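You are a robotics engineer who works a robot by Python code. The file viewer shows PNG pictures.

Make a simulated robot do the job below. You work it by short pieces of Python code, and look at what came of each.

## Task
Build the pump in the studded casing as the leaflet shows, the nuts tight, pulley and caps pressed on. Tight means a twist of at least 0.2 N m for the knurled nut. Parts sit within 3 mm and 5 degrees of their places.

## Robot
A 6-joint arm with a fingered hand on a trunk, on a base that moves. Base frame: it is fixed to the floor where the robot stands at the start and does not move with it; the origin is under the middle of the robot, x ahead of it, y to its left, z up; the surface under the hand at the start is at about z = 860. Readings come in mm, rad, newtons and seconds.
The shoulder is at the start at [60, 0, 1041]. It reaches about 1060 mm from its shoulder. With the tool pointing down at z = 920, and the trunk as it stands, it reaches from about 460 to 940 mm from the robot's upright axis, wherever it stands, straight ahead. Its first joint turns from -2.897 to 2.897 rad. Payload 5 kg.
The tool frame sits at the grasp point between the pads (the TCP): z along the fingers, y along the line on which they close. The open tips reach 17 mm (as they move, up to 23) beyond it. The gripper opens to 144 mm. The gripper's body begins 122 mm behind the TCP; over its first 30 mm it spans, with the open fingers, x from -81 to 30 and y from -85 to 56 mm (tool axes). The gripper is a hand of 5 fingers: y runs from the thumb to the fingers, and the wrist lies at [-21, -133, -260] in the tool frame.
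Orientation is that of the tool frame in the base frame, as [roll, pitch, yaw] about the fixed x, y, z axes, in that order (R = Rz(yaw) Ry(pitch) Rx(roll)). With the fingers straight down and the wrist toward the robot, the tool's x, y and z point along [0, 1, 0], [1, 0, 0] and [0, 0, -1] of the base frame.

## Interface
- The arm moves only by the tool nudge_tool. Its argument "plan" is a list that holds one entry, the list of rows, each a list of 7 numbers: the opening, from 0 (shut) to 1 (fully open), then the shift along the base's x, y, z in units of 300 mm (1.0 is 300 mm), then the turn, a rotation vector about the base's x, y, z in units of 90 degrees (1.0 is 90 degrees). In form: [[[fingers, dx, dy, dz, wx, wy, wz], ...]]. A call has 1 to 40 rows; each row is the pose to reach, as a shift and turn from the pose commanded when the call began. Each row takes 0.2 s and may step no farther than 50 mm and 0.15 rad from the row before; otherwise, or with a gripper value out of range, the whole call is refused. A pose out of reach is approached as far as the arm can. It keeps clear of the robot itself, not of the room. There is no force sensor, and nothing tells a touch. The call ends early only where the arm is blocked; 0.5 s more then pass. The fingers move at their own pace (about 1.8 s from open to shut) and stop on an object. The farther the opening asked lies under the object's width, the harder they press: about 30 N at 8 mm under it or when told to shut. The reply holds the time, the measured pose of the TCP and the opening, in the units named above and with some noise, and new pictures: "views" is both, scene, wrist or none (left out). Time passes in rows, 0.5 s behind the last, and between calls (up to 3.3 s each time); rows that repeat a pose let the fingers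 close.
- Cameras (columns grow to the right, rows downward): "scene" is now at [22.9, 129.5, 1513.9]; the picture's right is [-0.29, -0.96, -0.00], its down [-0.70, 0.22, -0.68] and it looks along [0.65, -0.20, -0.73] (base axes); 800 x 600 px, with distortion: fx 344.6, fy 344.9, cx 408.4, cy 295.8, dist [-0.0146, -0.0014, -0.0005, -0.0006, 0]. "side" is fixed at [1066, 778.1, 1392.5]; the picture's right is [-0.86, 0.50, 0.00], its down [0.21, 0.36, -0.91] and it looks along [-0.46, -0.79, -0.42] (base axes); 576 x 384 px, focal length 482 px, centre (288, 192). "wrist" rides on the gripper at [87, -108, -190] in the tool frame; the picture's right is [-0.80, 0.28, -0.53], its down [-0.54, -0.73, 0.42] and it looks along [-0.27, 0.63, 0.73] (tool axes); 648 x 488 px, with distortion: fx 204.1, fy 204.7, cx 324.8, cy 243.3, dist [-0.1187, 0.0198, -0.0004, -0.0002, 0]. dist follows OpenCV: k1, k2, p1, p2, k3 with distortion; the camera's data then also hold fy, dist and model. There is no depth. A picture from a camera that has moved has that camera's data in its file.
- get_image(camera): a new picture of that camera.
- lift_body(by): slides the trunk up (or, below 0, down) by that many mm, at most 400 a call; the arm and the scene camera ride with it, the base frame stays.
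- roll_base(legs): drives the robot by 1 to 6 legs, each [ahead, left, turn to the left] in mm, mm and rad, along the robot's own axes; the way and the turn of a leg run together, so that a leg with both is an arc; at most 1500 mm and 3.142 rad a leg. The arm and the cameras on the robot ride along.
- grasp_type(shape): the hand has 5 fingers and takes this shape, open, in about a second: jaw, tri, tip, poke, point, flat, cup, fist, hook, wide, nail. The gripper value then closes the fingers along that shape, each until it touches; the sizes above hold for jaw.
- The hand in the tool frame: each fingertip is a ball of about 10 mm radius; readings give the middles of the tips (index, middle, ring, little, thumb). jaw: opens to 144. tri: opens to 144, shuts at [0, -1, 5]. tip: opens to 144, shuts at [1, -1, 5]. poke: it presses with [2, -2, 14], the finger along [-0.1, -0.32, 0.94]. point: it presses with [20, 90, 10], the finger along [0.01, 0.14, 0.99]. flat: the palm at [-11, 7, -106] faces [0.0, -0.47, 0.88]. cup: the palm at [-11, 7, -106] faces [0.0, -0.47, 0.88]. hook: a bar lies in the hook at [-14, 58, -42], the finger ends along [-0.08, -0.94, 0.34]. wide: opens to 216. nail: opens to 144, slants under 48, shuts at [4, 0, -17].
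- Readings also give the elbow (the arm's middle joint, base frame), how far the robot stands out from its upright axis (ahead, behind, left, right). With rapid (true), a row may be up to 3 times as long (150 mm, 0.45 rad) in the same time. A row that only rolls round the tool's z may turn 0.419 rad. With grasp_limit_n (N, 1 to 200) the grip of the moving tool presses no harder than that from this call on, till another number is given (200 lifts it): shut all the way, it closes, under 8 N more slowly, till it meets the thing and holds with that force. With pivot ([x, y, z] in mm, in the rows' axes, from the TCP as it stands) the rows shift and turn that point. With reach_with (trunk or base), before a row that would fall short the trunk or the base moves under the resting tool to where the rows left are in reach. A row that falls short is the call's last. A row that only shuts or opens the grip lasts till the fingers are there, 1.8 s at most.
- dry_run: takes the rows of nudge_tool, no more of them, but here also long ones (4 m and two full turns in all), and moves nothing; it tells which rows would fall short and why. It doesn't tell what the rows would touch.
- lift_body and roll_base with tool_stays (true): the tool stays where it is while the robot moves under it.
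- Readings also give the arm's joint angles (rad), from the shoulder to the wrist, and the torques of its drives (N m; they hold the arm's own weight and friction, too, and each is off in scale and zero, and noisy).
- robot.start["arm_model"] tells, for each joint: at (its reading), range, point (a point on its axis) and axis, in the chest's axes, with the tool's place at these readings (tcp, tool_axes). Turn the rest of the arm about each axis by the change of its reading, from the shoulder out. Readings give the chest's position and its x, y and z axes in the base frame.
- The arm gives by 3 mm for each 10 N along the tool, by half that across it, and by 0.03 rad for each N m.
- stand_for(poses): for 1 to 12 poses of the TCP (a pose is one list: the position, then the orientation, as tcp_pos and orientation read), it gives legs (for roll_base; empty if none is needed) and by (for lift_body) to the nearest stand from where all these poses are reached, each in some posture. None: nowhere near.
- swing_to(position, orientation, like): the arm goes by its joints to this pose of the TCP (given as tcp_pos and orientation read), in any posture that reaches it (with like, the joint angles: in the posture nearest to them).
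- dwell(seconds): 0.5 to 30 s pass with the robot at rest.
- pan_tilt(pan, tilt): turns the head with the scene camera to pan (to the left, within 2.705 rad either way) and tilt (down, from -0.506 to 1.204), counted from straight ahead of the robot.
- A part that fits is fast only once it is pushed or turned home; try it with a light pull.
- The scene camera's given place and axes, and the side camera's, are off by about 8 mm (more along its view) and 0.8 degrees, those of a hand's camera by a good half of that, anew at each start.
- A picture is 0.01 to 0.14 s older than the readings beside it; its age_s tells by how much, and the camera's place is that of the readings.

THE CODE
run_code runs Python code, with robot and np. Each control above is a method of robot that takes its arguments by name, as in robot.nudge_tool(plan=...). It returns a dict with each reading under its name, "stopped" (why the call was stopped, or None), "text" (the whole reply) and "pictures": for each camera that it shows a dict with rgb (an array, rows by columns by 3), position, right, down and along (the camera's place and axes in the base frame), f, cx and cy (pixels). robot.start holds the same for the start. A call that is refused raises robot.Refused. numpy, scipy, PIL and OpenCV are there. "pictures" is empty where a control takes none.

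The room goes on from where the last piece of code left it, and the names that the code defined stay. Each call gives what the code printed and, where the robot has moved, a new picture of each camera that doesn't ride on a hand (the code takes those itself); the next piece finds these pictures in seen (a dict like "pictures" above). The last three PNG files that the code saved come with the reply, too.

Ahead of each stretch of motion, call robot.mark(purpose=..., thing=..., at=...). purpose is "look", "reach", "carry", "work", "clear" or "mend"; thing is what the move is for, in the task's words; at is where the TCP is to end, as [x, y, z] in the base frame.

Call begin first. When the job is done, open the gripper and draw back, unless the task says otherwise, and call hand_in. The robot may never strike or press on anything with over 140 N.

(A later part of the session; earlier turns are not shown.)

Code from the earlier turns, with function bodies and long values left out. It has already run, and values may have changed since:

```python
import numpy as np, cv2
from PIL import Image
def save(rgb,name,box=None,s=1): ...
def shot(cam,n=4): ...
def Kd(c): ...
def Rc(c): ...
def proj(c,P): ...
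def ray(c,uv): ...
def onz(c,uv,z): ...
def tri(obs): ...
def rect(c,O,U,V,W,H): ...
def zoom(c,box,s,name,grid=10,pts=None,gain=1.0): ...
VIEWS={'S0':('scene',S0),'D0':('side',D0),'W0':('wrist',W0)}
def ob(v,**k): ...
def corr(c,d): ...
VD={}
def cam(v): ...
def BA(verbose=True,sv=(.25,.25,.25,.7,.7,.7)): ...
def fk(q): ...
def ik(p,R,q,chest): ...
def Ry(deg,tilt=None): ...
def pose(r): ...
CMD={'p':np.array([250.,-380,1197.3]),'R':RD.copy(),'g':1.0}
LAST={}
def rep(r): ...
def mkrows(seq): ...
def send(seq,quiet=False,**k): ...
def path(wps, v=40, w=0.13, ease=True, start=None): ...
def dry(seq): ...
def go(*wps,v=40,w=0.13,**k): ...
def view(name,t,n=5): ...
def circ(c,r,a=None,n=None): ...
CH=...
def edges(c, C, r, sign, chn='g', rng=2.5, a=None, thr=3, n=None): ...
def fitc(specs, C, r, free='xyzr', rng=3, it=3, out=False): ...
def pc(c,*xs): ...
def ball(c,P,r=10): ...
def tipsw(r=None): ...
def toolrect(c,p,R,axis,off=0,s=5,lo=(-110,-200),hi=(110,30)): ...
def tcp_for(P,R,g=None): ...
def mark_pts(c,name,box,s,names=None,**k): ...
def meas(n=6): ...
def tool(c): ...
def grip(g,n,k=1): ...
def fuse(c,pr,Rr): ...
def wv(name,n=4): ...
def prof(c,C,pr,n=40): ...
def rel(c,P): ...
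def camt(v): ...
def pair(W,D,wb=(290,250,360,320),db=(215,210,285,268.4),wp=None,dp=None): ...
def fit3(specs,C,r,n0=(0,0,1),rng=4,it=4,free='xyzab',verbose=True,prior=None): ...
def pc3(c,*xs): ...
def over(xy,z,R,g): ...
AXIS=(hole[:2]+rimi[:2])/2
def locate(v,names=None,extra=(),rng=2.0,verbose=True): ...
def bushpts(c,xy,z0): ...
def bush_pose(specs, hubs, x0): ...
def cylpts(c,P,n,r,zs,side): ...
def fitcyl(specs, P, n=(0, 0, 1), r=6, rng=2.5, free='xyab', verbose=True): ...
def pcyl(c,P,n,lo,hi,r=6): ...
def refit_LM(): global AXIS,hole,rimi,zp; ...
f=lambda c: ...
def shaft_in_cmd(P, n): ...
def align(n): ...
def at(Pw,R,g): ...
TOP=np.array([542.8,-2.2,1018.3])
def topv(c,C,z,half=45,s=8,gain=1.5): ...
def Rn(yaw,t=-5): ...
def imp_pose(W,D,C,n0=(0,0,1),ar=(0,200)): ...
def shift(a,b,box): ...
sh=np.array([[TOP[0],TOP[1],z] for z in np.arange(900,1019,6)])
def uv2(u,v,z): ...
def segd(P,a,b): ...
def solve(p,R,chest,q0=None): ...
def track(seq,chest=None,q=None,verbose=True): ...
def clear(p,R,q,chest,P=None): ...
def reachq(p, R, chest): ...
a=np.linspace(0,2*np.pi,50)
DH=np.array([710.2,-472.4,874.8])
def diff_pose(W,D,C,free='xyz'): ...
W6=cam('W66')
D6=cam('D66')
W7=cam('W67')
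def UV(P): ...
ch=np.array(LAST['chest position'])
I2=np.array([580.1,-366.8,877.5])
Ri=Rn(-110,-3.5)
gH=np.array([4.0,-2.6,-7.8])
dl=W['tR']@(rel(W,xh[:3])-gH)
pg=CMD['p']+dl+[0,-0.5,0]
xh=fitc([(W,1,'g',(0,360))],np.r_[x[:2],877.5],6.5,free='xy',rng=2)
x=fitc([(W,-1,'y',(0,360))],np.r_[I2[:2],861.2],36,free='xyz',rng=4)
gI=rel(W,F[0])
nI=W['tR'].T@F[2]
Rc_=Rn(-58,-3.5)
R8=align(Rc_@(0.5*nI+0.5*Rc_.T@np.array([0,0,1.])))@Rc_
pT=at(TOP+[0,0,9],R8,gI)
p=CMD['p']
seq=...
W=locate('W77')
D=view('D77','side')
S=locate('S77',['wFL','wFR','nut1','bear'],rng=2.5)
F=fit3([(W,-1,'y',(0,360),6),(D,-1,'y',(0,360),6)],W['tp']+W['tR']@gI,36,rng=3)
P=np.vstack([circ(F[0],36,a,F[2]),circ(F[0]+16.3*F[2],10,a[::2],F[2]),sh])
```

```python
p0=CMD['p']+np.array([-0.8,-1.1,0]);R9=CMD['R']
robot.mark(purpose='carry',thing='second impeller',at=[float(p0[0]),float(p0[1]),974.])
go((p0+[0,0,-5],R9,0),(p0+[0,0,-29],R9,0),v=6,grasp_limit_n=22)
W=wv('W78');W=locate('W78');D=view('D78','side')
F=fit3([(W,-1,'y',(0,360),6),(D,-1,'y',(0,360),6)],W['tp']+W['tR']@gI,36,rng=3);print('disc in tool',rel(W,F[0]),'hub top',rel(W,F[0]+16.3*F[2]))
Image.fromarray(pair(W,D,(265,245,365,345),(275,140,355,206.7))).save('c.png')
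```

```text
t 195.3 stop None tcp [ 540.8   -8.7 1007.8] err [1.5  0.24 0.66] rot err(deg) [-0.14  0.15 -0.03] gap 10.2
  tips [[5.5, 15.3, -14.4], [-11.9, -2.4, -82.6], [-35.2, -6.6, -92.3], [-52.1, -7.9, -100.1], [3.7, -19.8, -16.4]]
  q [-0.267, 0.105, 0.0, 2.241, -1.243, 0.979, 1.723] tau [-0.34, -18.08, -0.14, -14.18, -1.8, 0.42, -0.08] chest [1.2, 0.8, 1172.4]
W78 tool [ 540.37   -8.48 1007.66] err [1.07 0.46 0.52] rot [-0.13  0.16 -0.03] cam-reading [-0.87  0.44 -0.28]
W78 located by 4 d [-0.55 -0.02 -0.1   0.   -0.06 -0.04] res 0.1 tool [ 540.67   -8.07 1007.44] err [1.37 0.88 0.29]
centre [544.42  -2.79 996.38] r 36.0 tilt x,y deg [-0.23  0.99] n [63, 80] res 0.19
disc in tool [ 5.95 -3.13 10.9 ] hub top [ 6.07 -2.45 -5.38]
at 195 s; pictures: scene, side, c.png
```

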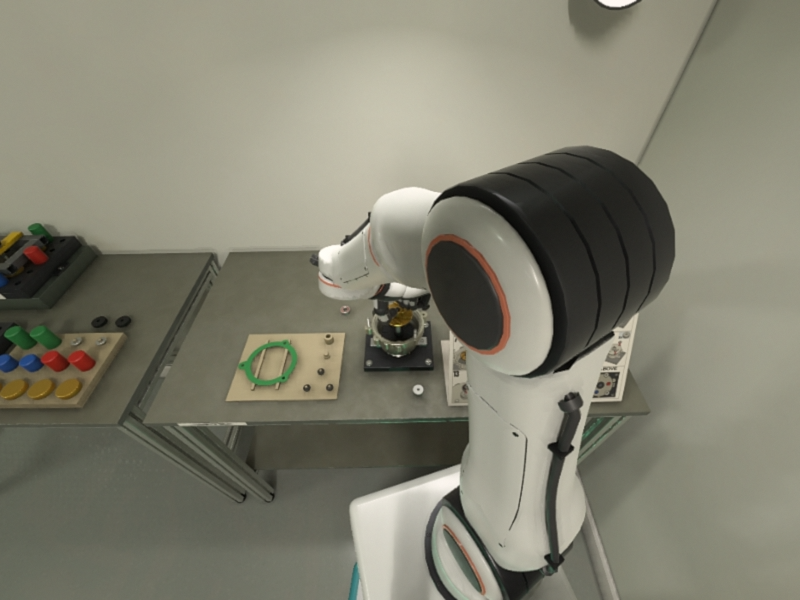

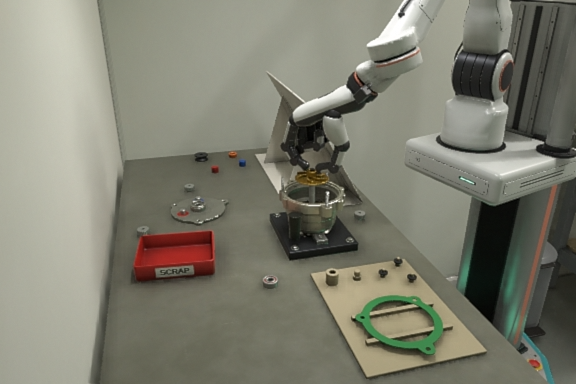

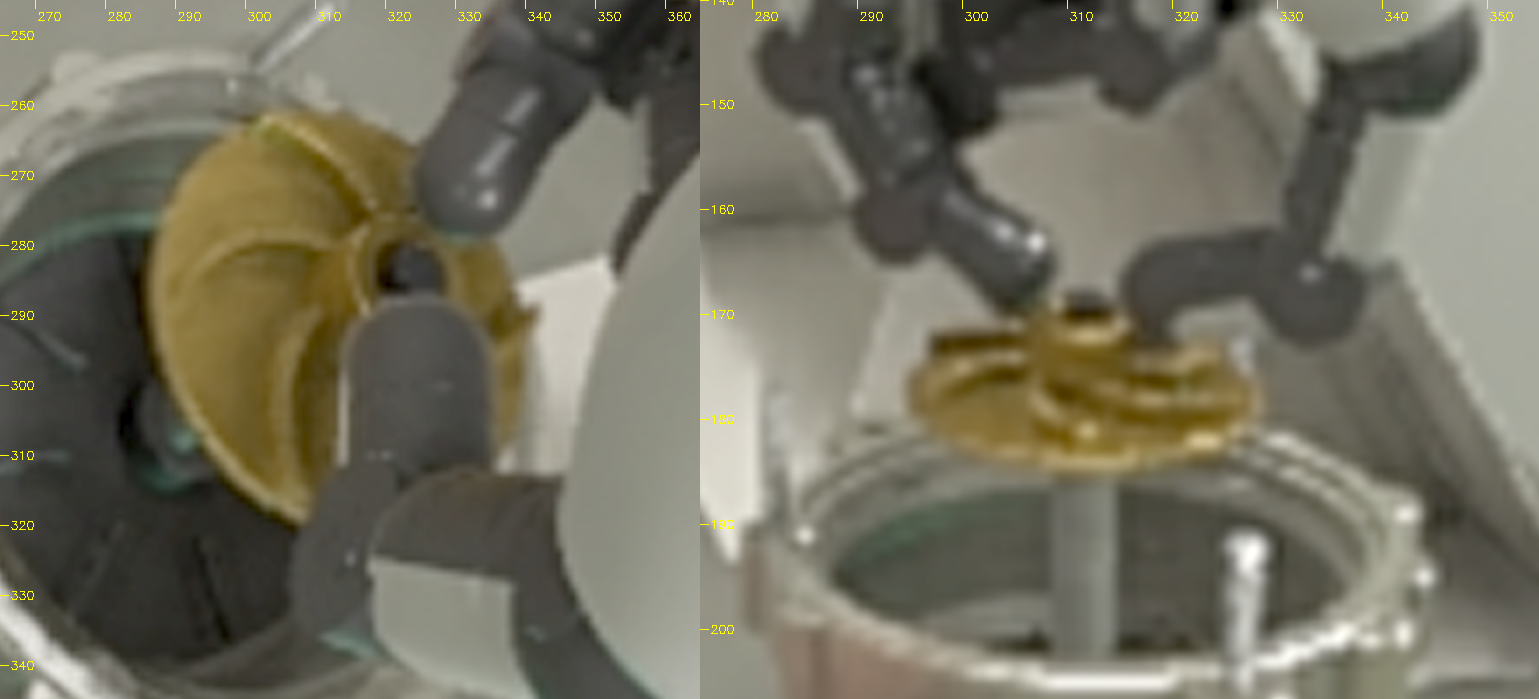

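```python
p1=CMD['p']+np.array([-1.3,0.8,0]);p1[2]=971
go((CMD['p']+[-1.3,0.8,-6],None,0),(p1,None,0),v=9,grasp_limit_n=22,quiet=True)
robot.mark(purpose='clear',thing='second impeller',at=[float(p1[0]),float(p1[1]),1050.])
send([(p1,CMD['R'],0.2)]*1+[(p1+[0,0,2],CMD['R'],0.22)])
W=wv('W79');W=locate('W79');D=view('D79','side')
x=fitc([(W,-1,'y',(0,360))],np.r_[AXIS,932.],36,free='z',rng=3)
F=fit3([(W,-1,'y',(0,360),6),(D,-1,'y',(150,300),6)],x[:3],36,rng=2)
P=np.vstack([circ(F[0],36,a,F[2]),circ(F[0]+16.3*F[2],10,a[::2],F[2])])
Image.fromarray(pair(W,D,(250,240,360,350),(275,150,355,216.7),proj(W,P),proj(D,P))).save('b.png')
```

```text
t 198.7 stop None tcp [537.3  -7.2 973.2] err [-0.7   0.94  0.2 ] rot err(deg) [-0.11  0.1  -0.03] gap 31.4
  tips [[2.6, 25.8, -16.2], [-12.3, -5.3, -67.3], [-35.0, -11.0, -80.0], [-52.5, -11.7, -88.2], [3.1, -27.7, -18.1]]
  q [-0.272, 0.171, 0.0, 2.267, -1.299, 0.923, 1.848] tau [-0.19, -17.47, -0.1, -12.37, -1.57, 0.68, 0.02] chest [1.1, 0.8, 1172.4]
W79 tool [538.    -6.84 972.84] err [ 0.    1.31 -0.16] rot [-0.07  0.1  -0.01] cam-reading [ 1.41  0.72 -0.72]
W79 located by 4 d [ 0.06 -0.46 -0.3  -0.06  0.33 -0.23] res 0.1 tool [538.31  -6.8  973.3 ] err [0.32 1.34 0.3 ]
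circle [542.72  -1.69 934.66  36.  ] n [58] res 0.4
centre [543.15  -0.17 938.35] r 36.0 tilt x,y deg [-1.16  1.2 ] n [59, 22] res 0.1
at 199 s; pictures: scene, side, b.png
```

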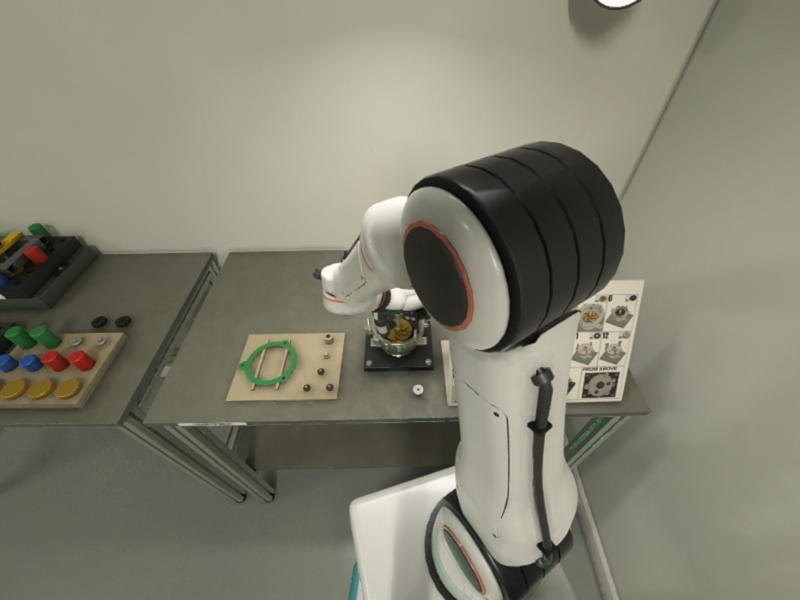

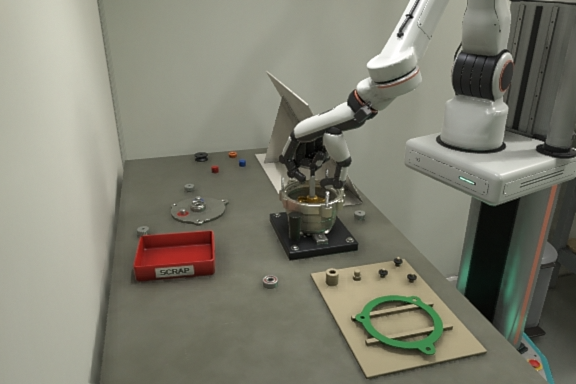

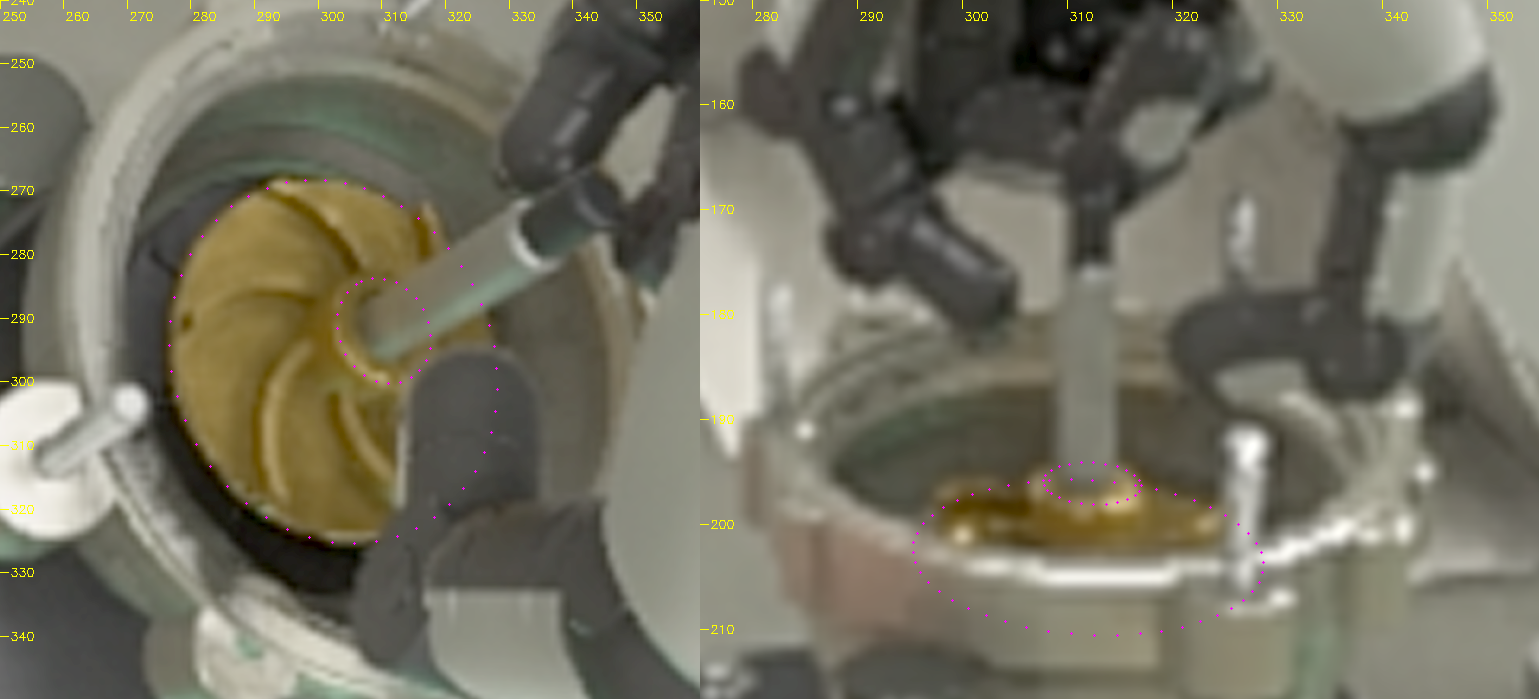

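```python
x=fitc([(W,-1,'y',(0,360))],np.r_[AXIS,936.],36,free='xyz',rng=3)
for z in (948,950,952,954): print(z,proj(D,np.r_[TOP[:2],z]),proj(W,np.r_[TOP[:2],z]))
W2=cam('W72')
x=fitc([(W2,1,'g',(255,385))],np.r_[AXIS,920.],44.2,free='xyz',rng=2)
Wb=cam('W67');x=fitc([(Wb,1,'g',(255,385))],np.r_[DH[:2],862.],44.2,free='xyz',rng=2)
D=view('D79b','side',12)
i1=zoom(D,(292,182,332,212),20,None,pts=proj(D,circ(np.r_[TOP[:2],952],10,a[::2])),gain=1.5,grid=5)
i2=zoom(cam('D73'),(207,165,247,195),20,None,pts=proj(cam('D73'),circ(np.r_[580.5,-366.8,877.5],10,a[::2])),gain=1.5,grid=5)
Image.fromarray(np.hstack([i1,i2])).save('a.png')
i1=zoom(cam('W72'),(265,250,335,320),11,None,pts=proj(cam('W72'),np.vstack([circ(np.r_[AXIS,z],r,a) for z,r in ((926,50),(926,46))])),gain=1.8)
i2=zoom(cam('W63'),(265,250,335,320),11,None,pts=proj(cam('W63'),np.vstack([circ(np.r_[AXIS,z],r,a) for z,r in ((926,50),(926,46))])),gain=1.8)
Image.fromarray(np.hstack([i1,i2])).save('c.png')
```

```text
circle [542.96   1.11 940.62  36.  ] n [61] res 0.11
948 [311.65 198.42] [309.07 292.54]
950 [311.67 197.58] [309.88 292.05]
952 [311.68 196.74] [310.7  291.56]
954 [311.7 195.9] [311.52 291.06]
circle [541.81   5.36 931.71  44.2 ] n [27] res 0.17
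circle [ 710.72 -474.18  859.23   44.2 ] n [30] res 0.1
at 199 s; pictures: a.png, c.png
```

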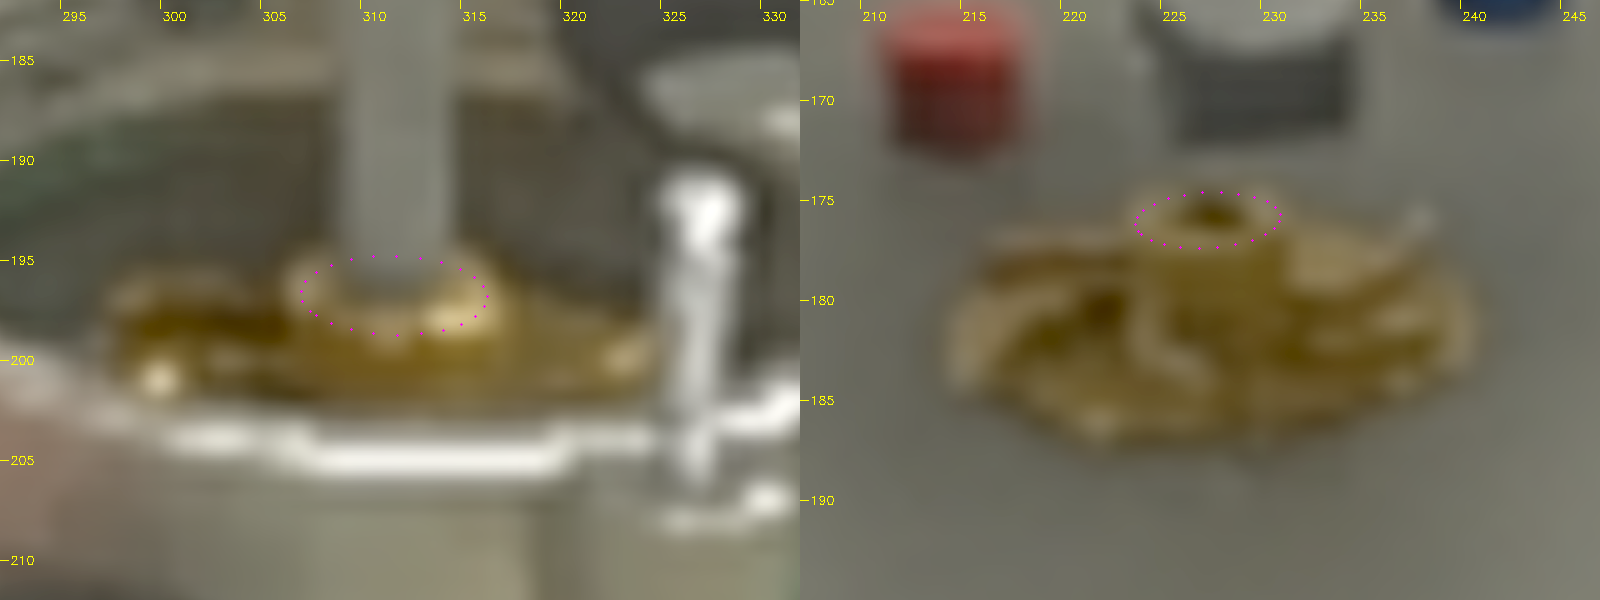

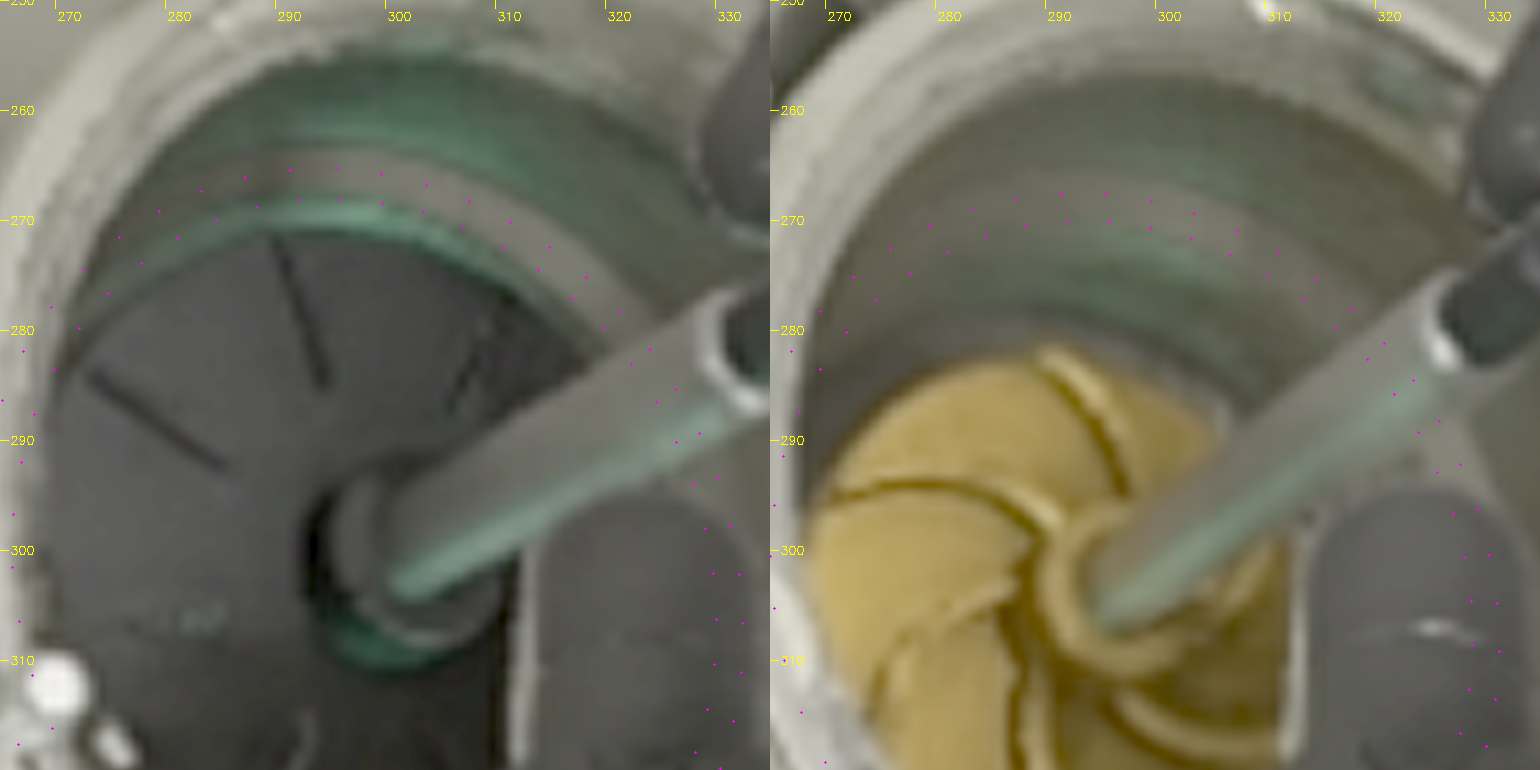

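```python
S4=locate('S64',['wFL','wFR','nut1','bear'],rng=2.5)
sp=[(cam(v),-1,'y',(0,360),10) for v in ('W63','W64','W70','W71')]+[(S4,-1,'y',(280,440),8)]
F=fit3(sp,np.r_[AXIS,900.],36,rng=2,free='xyz')
F=fit3(sp,F[0],36,rng=1.5,free='xyzab')
ims=[]
for v in ('W63','W64','W70'):
    c=cam(v);u=proj(c,F[0]).round()
    ims.append(zoom(c,(u[0]-30,u[1]-33,u[0]+30,u[1]+33),10,None,pts=proj(c,np.vstack([circ(F[0],36,a),circ(F[0]+[0,0,16.5],10,a[::3])])),gain=1.4))
Image.fromarray(np.hstack(ims)).save('b.png')
```

```text
S64 located by 4 d [ 1.14 -0.1  -1.4   0.32 -0.02  4.06] res 0.11
centre [542.88  -1.8  903.25] r 36.0 tilt x,y deg [0. 0.] n [51, 84, 68, 38, 36] res 0.2
centre [542.87  -1.76 903.36] r 36.0 tilt x,y deg [ 0.34 -0.97] n [51, 84, 68, 39, 36] res 0.15
at 199 s; pictures: b.png
```

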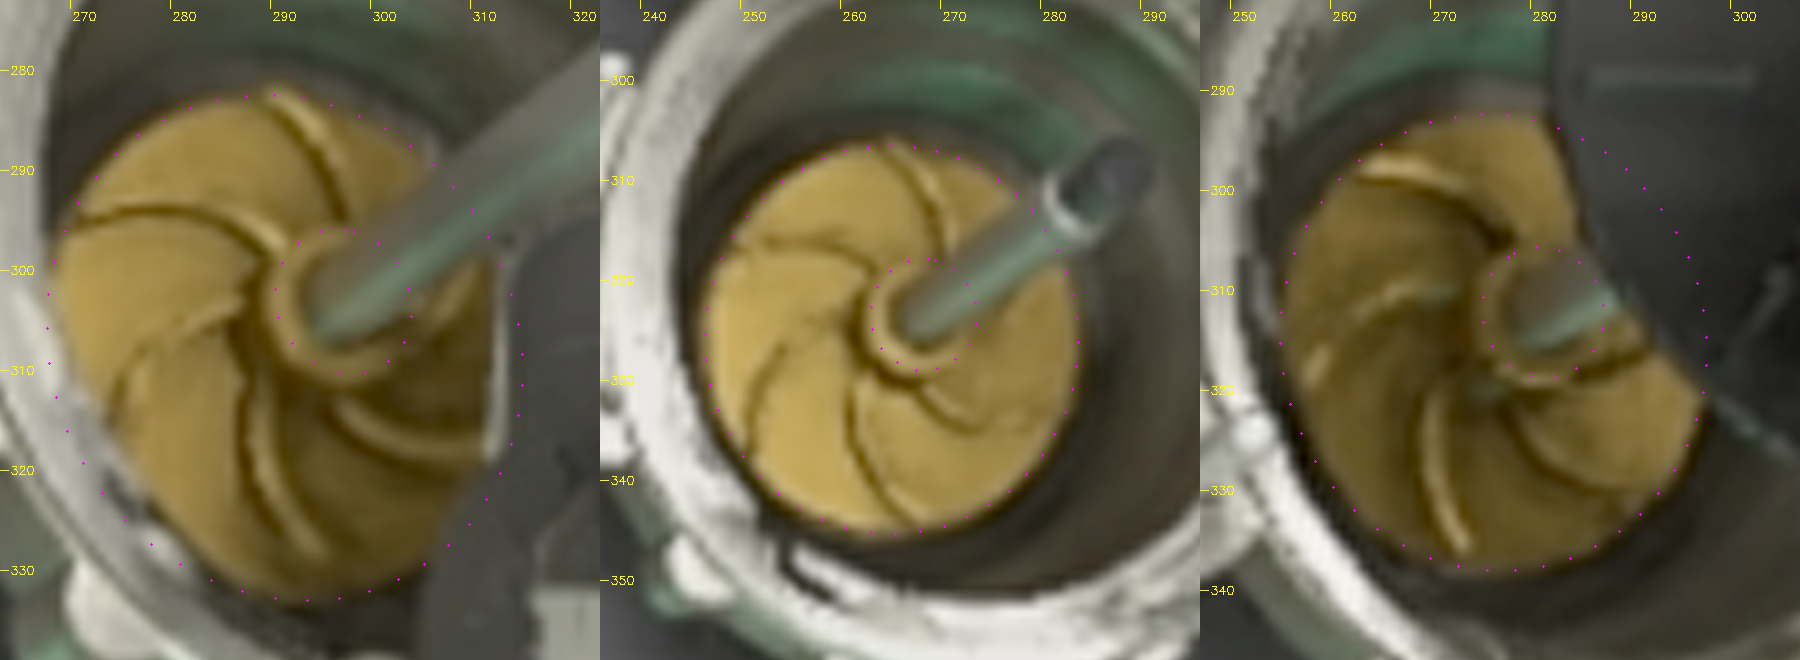

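```python
ims=[]
for v in [k for k in VIEWS if k[0]=='W' and k[1:].isdigit() and 36<=int(k[1:])<=62]:
    c=cam(v);u=proj(c,np.r_[AXIS,897.5]).round()
    if not(20<u[0]<620 and 20<u[1]<470): continue
    if np.linalg.norm(c['tp'][:2]-AXIS)>120: continue
    im=zoom(c,(u[0]-20,u[1]-20,u[0]+20,u[1]+20),10,None,pts=proj(c,circ(np.r_[AXIS,897.5],12,a[::2])),gain=1.6,grid=0)
    cv2.putText(im,v+(' L' if v in VD else ''),(5,20),0,0.7,(255,255,0),2);ims.append(im)
print(len(ims))
while len(ims)%4: ims.append(ims[0]*0)
Image.fromarray(np.vstack([np.hstack(ims[i:i+4]) for i in range(0,len(ims),4)])).save('a.png')
```

```text
9
at 199 s; pictures: a.png
```

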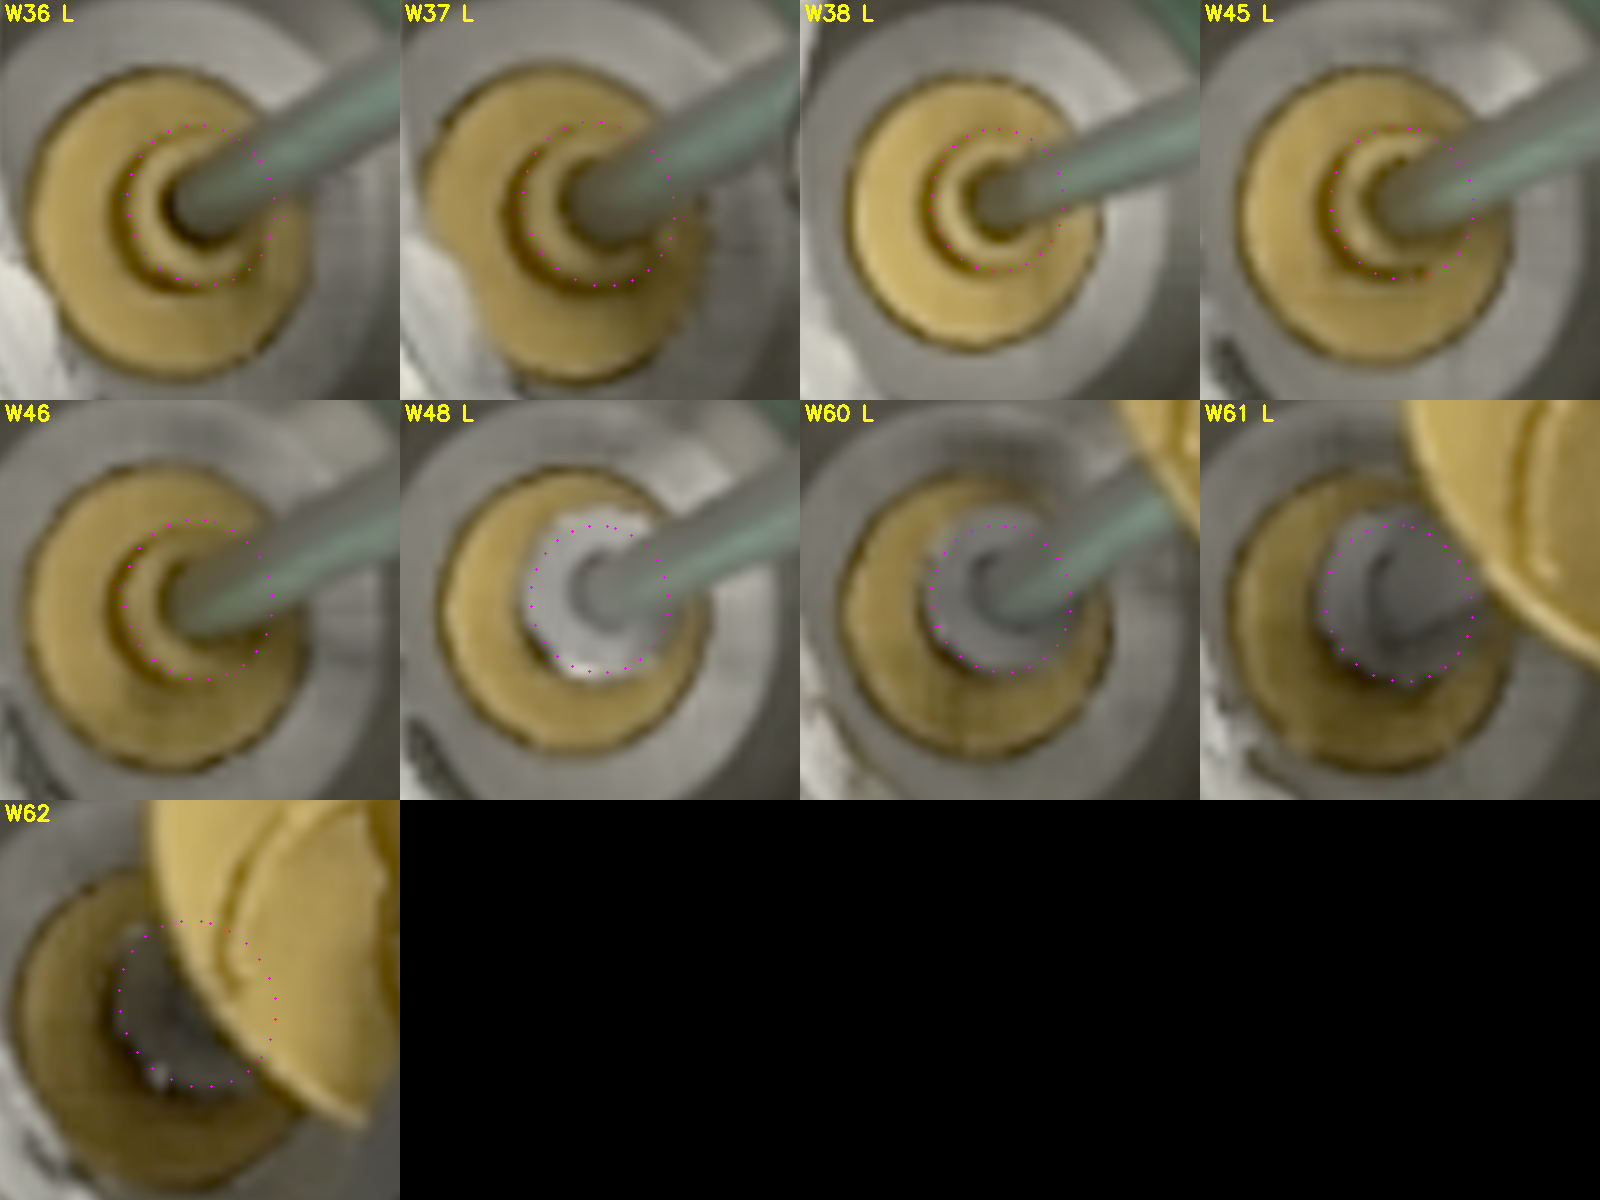

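```python
def vline(obs):
    A=[];b=[]
    for c,uv in obs:
        v=ray(c,uv);n=np.array([-v[1],v[0]]);n/=np.linalg.norm(n);A.append(n);b.append(n@c['position'][:2])
    x=np.linalg.lstsq(np.array(A),np.array(b),rcond=None)[0];return x,np.array(A)@x-b
x,e=vline([(cam('W73'),(258,8)),(cam('W73'),(231,100)),(cam('W66'),(415,184)),(cam('W66'),(600,40)),(cam('S66'),(700,38)),(cam('S66'),(620,205)),(cam('W65'),(470,208))]);print(x,UV(np.r_[x,0]),e)
print('bench corner',UV(onz(cam('W73'),(210,101.5),860.3)),UV(onz(cam('W73'),(360,205),860.3)))
W3=cam('W73');W4=cam('W74')
P,e=tri([(W6,(418.8,389.7)),(W7,(446.8,392.5)),(D6,(232.3,153)),(W3,(352.3,212.7))]);print(P,e)
i1=zoom(W3,(335,198,365,228),22,None,pts=proj(W3,np.vstack([circ(P,12.5,a[::2]),circ(P,6.3,a[::3]),circ(np.r_[P[:2],860.3],12.5,a[::2])])),gain=1.5)
i2=zoom(W7,(430,377,460,407),22,None,pts=proj(W7,np.vstack([circ(P,12.5,a[::2]),circ(P,6.3,a[::3]),circ(np.r_[P[:2],860.3],12.5,a[::2])])),gain=1.5)
i3=zoom(D6,(224,146,240,162),41.25,None,pts=proj(D6,np.vstack([circ(P,12.5,a[::2]),circ(P,6.3,a[::3]),circ(np.r_[P[:2],860.3],12.5,a[::2])])),gain=1.2,grid=5)
Image.fromarray(np.hstack([i1,i2,i3])).save('c.png')
```

```text
[ 766.94 -831.57] [ 966.5 -587.5    0. ] [-2.68 -1.07 -2.33  0.66 -2.65  2.79  5.3 ]
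bench corner [ 942.7 -444.7  860.3] [ 594.8 -444.9  860.3]
[ 484.33 -546.09  869.93] [array([ 0.1, -0.2]), array([0.6, 0.2]), array([-0.3,  0.4]), array([0.4, 0.1])]
at 199 s; pictures: c.png
```

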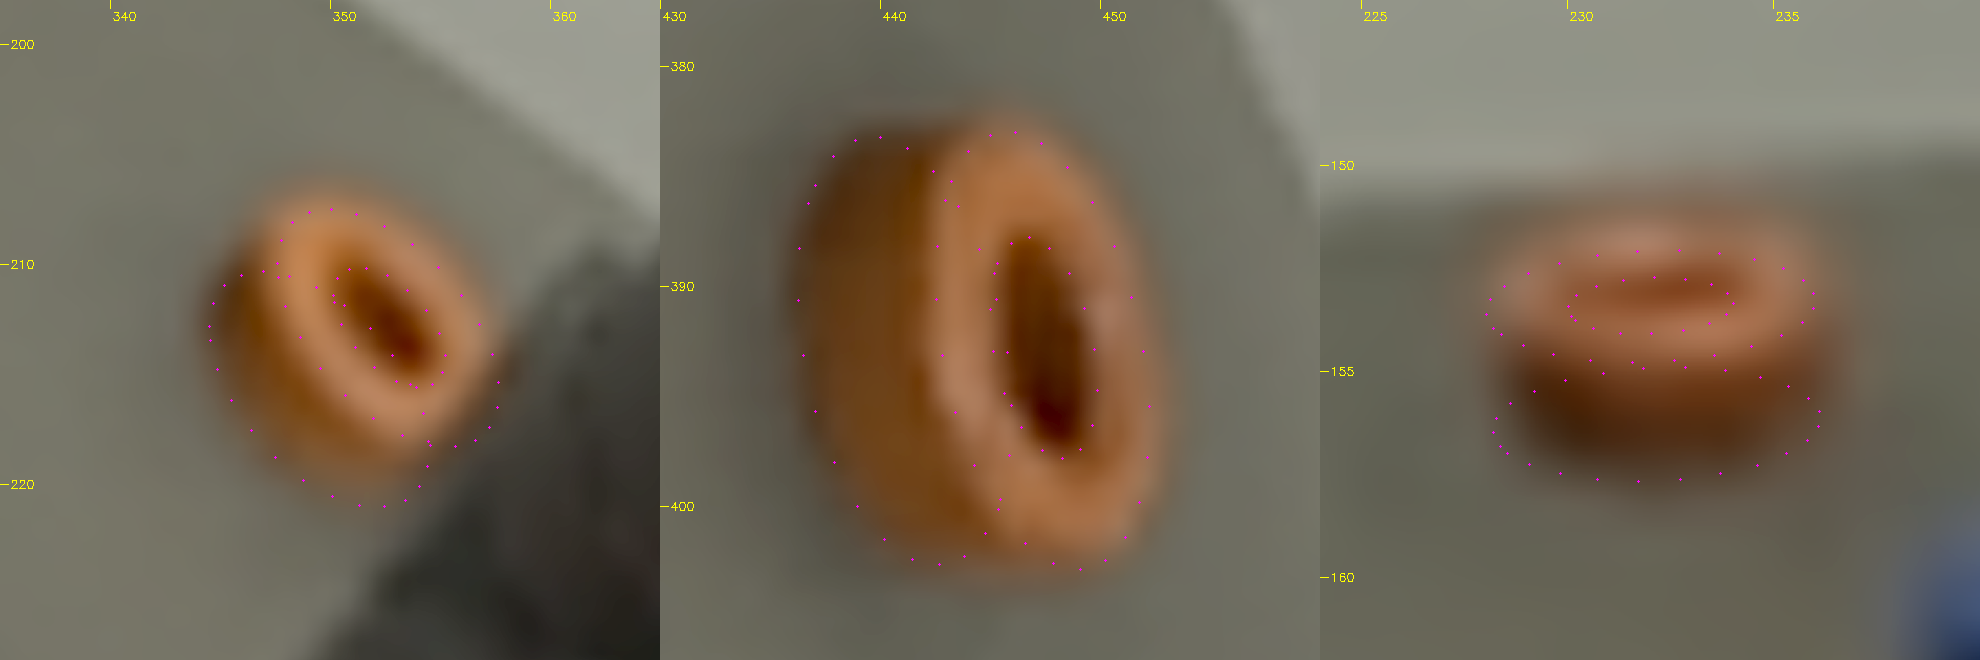

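```python
ch=np.array(LAST['chest position'])
SE=np.array([484.3,-546.1,870.0]);Rs=Rn(-127,-3.5);gH=np.array([4.0,-2.8,-7.8])
pg=at(SE,Rs,gH);print(pg)
p=CMD['p']
seq=path([((p[0],p[1],1030),None,0.22),((590,-10,1055),Rn(-66,-3.5),0.23),((668,-135,1055),Rn(-92,-3.5),0.24),((615,-370,1000),Rn(-118,-3.5),0.27),((515,-515,940),Rs,0.28),(pg+[0,0,45],Rs,0.28),(pg+[0,0,28],Rs,0.28)],v=42)
track(seq+[(pg,Rs,0.25)])
robot.mark(purpose='reach',thing='seal ring',at=[float(x) for x in pg])
send(seq)
W=wv('W80',6);D=view('D80','side',6)
Image.fromarray(cv2.resize(W['rgb'],None,fx=2,fy=2,interpolation=cv2.INTER_CUBIC)).save('a.png')
print(CH.keys())
P=np.vstack([circ(SE,12.5,a[::2]),circ(SE,6.3,a[::3]),circ(np.r_[SE[:2],860.3],12.5,a[::2])])
Image.fromarray(pair(W,D,(285,265,345,325),(205,125,265,175),proj(W,P),proj(D,P))).save('b.png')
```

```text
[ 479.14 -546.31  862.39]
rows 22 worst clearance (19, 'hand', 1) max joint step 0.18 q end [ 0.7   0.93  0.    1.35 -1.19  1.19  1.72]
t 204.1 stop None tcp [ 479.9 -546.6  892.7] err [ 0.76 -0.29  2.31] rot err(deg) [ 0.07  0.23 -0.01] gap 39.3
  tips [[3.2, 30.3, -15.9], [-12.3, -5.3, -67.3], [-34.7, -9.6, -77.7], [-52.5, -11.7, -88.2], [1.8, -31.6, -17.6]]
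  q [0.698, 0.874, 0.0, 1.363, -1.187, 1.237, 1.67] tau [-0.88, -32.9, 0.19, -13.65, -2.1, 0.21, 0.04] chest [1.6, -0.9, 1171.1]
W80 tool [ 480.02 -546.61  892.33] err [ 0.88 -0.31  1.95] rot [ 0.07  0.28 -0.04] cam-reading [ 0.24 -0.02 -0.73]
dict_keys(['g', 'y', 'gr', 'r', 'b'])
at 204 s; pictures: scene, side, a.png, b.png
```

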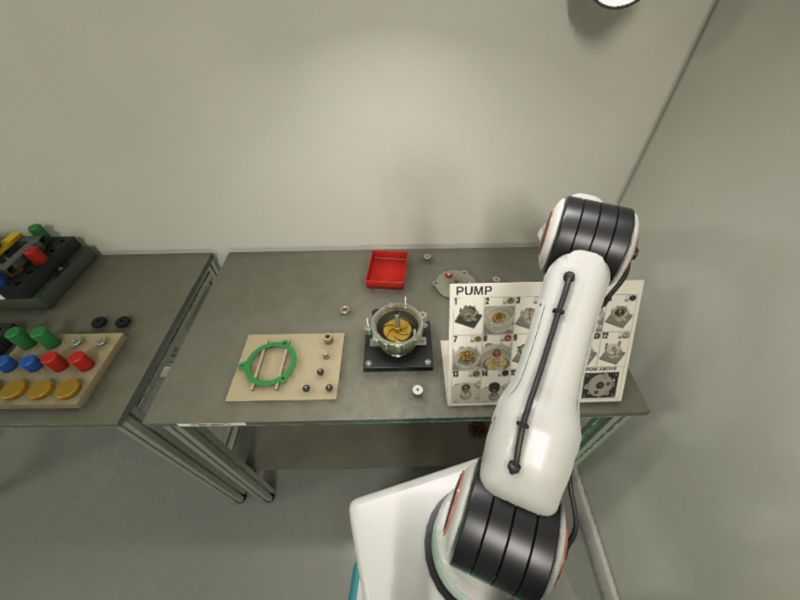

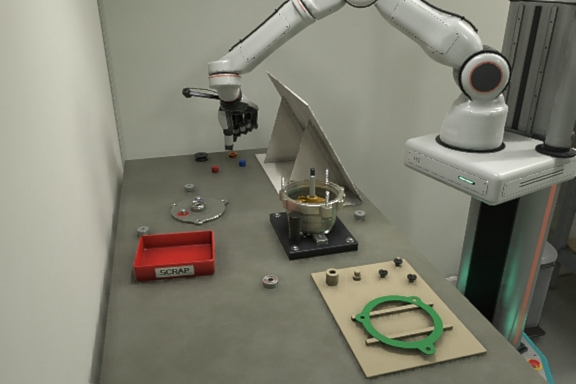

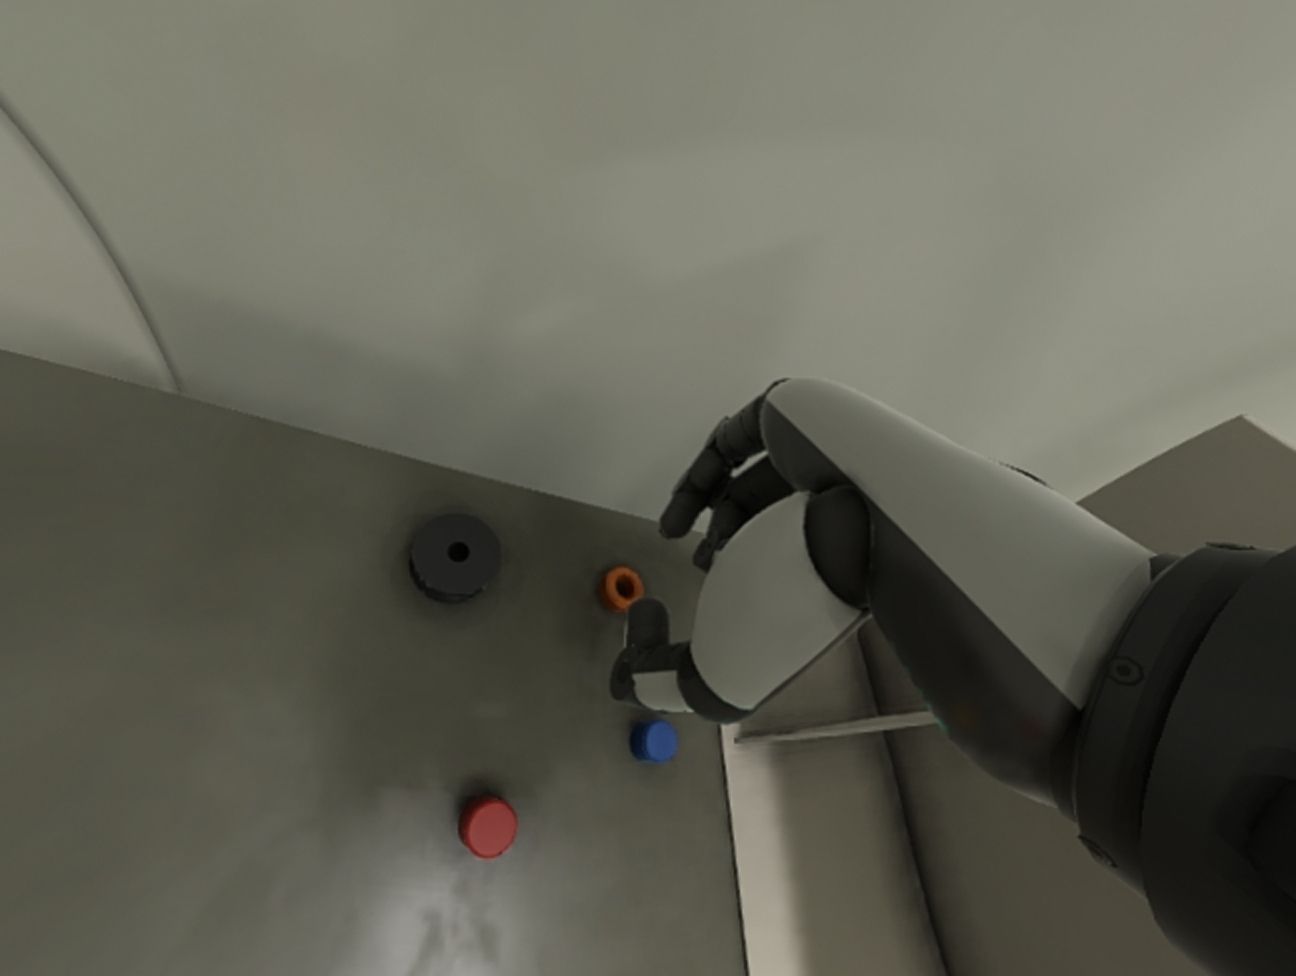

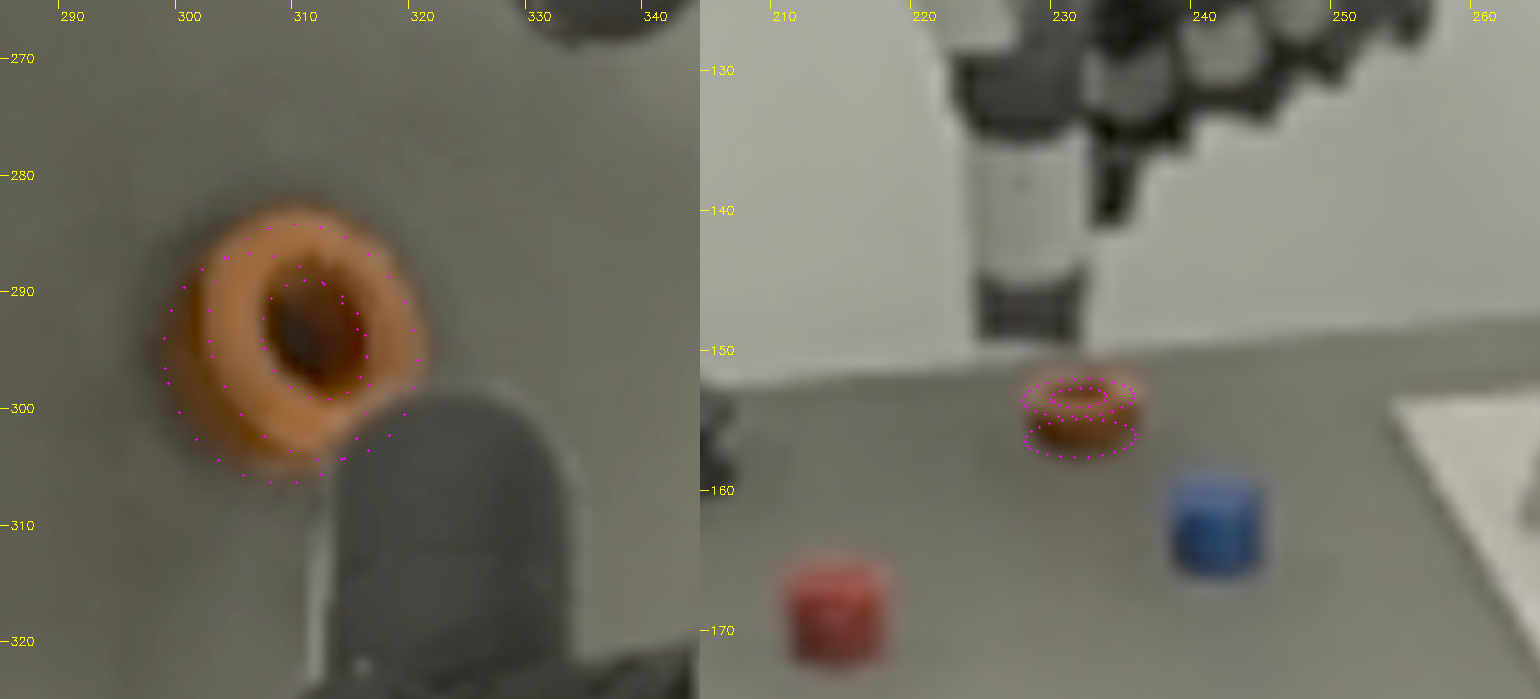

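```python
c=onz(W,(311.9,293.2),870.);print(c,rel(W,c))
dl=W['tR']@(rel(W,c)-gH);pg=CMD['p']+dl+[-0.3,0,0];print(dl,pg)
go((pg+[0,0,12],Rs,0.28),(pg,Rs,0.27),v=12)
W=wv('W81',6);D=view('D81','side',6)
x=fitc([(W,-1,'r',(0,360))],c,13,free='xyr',rng=2.5);print(rel(W,x[:3]))
xh=fitc([(W,1,'g',(0,360))],c,6.8,free='xyr',rng=2);print(rel(W,xh[:3]))
P=np.vstack([circ(xh[:3],12.8,a[::2]),circ(xh[:3],xh[3],a[::3])])
Image.fromarray(pair(W,D,(295,255,355,315),(205,125,265,175),proj(W,P),proj(D,P))).save('c.png')
```

```text
[ 484.1  -547.18  870.  ] [ 3.7  -3.4  22.15]
[ -1.12  -0.76 -29.92] [ 477.72 -547.07  860.46]
t 205.6 stop None tcp [ 478.1 -547.2  861.1] err [ 0.38 -0.13  0.64] rot err(deg) [ 0.07  0.23 -0.01] gap 39.3
  tips [[3.2, 30.3, -15.9], [-12.3, -5.3, -67.3], [-34.7, -9.6, -77.7], [-52.5, -11.7, -88.2], [1.8, -31.6, -17.6]]
  q [0.702, 0.927, 0.0, 1.354, -1.196, 1.199, 1.719] tau [-0.86, -32.0, 0.06, -13.55, -1.92, 0.33, 0.0] chest [1.6, -0.8, 1171.2]
W81 tool [ 478.77 -547.53  861.36] err [ 1.05 -0.46  0.9 ] rot [ 0.05  0.22 -0.  ] cam-reading [ 1.33 -0.66  0.52]
circle [ 484.36 -547.07  870.     12.77] n [90] res 0.21
[ 4.16 -3.18 -8.87]
circle [ 484.37 -546.45  870.      6.51] n [90] res 0.11
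[ 3.79 -3.69 -8.9 ]
at 206 s; pictures: scene, side, c.png
```

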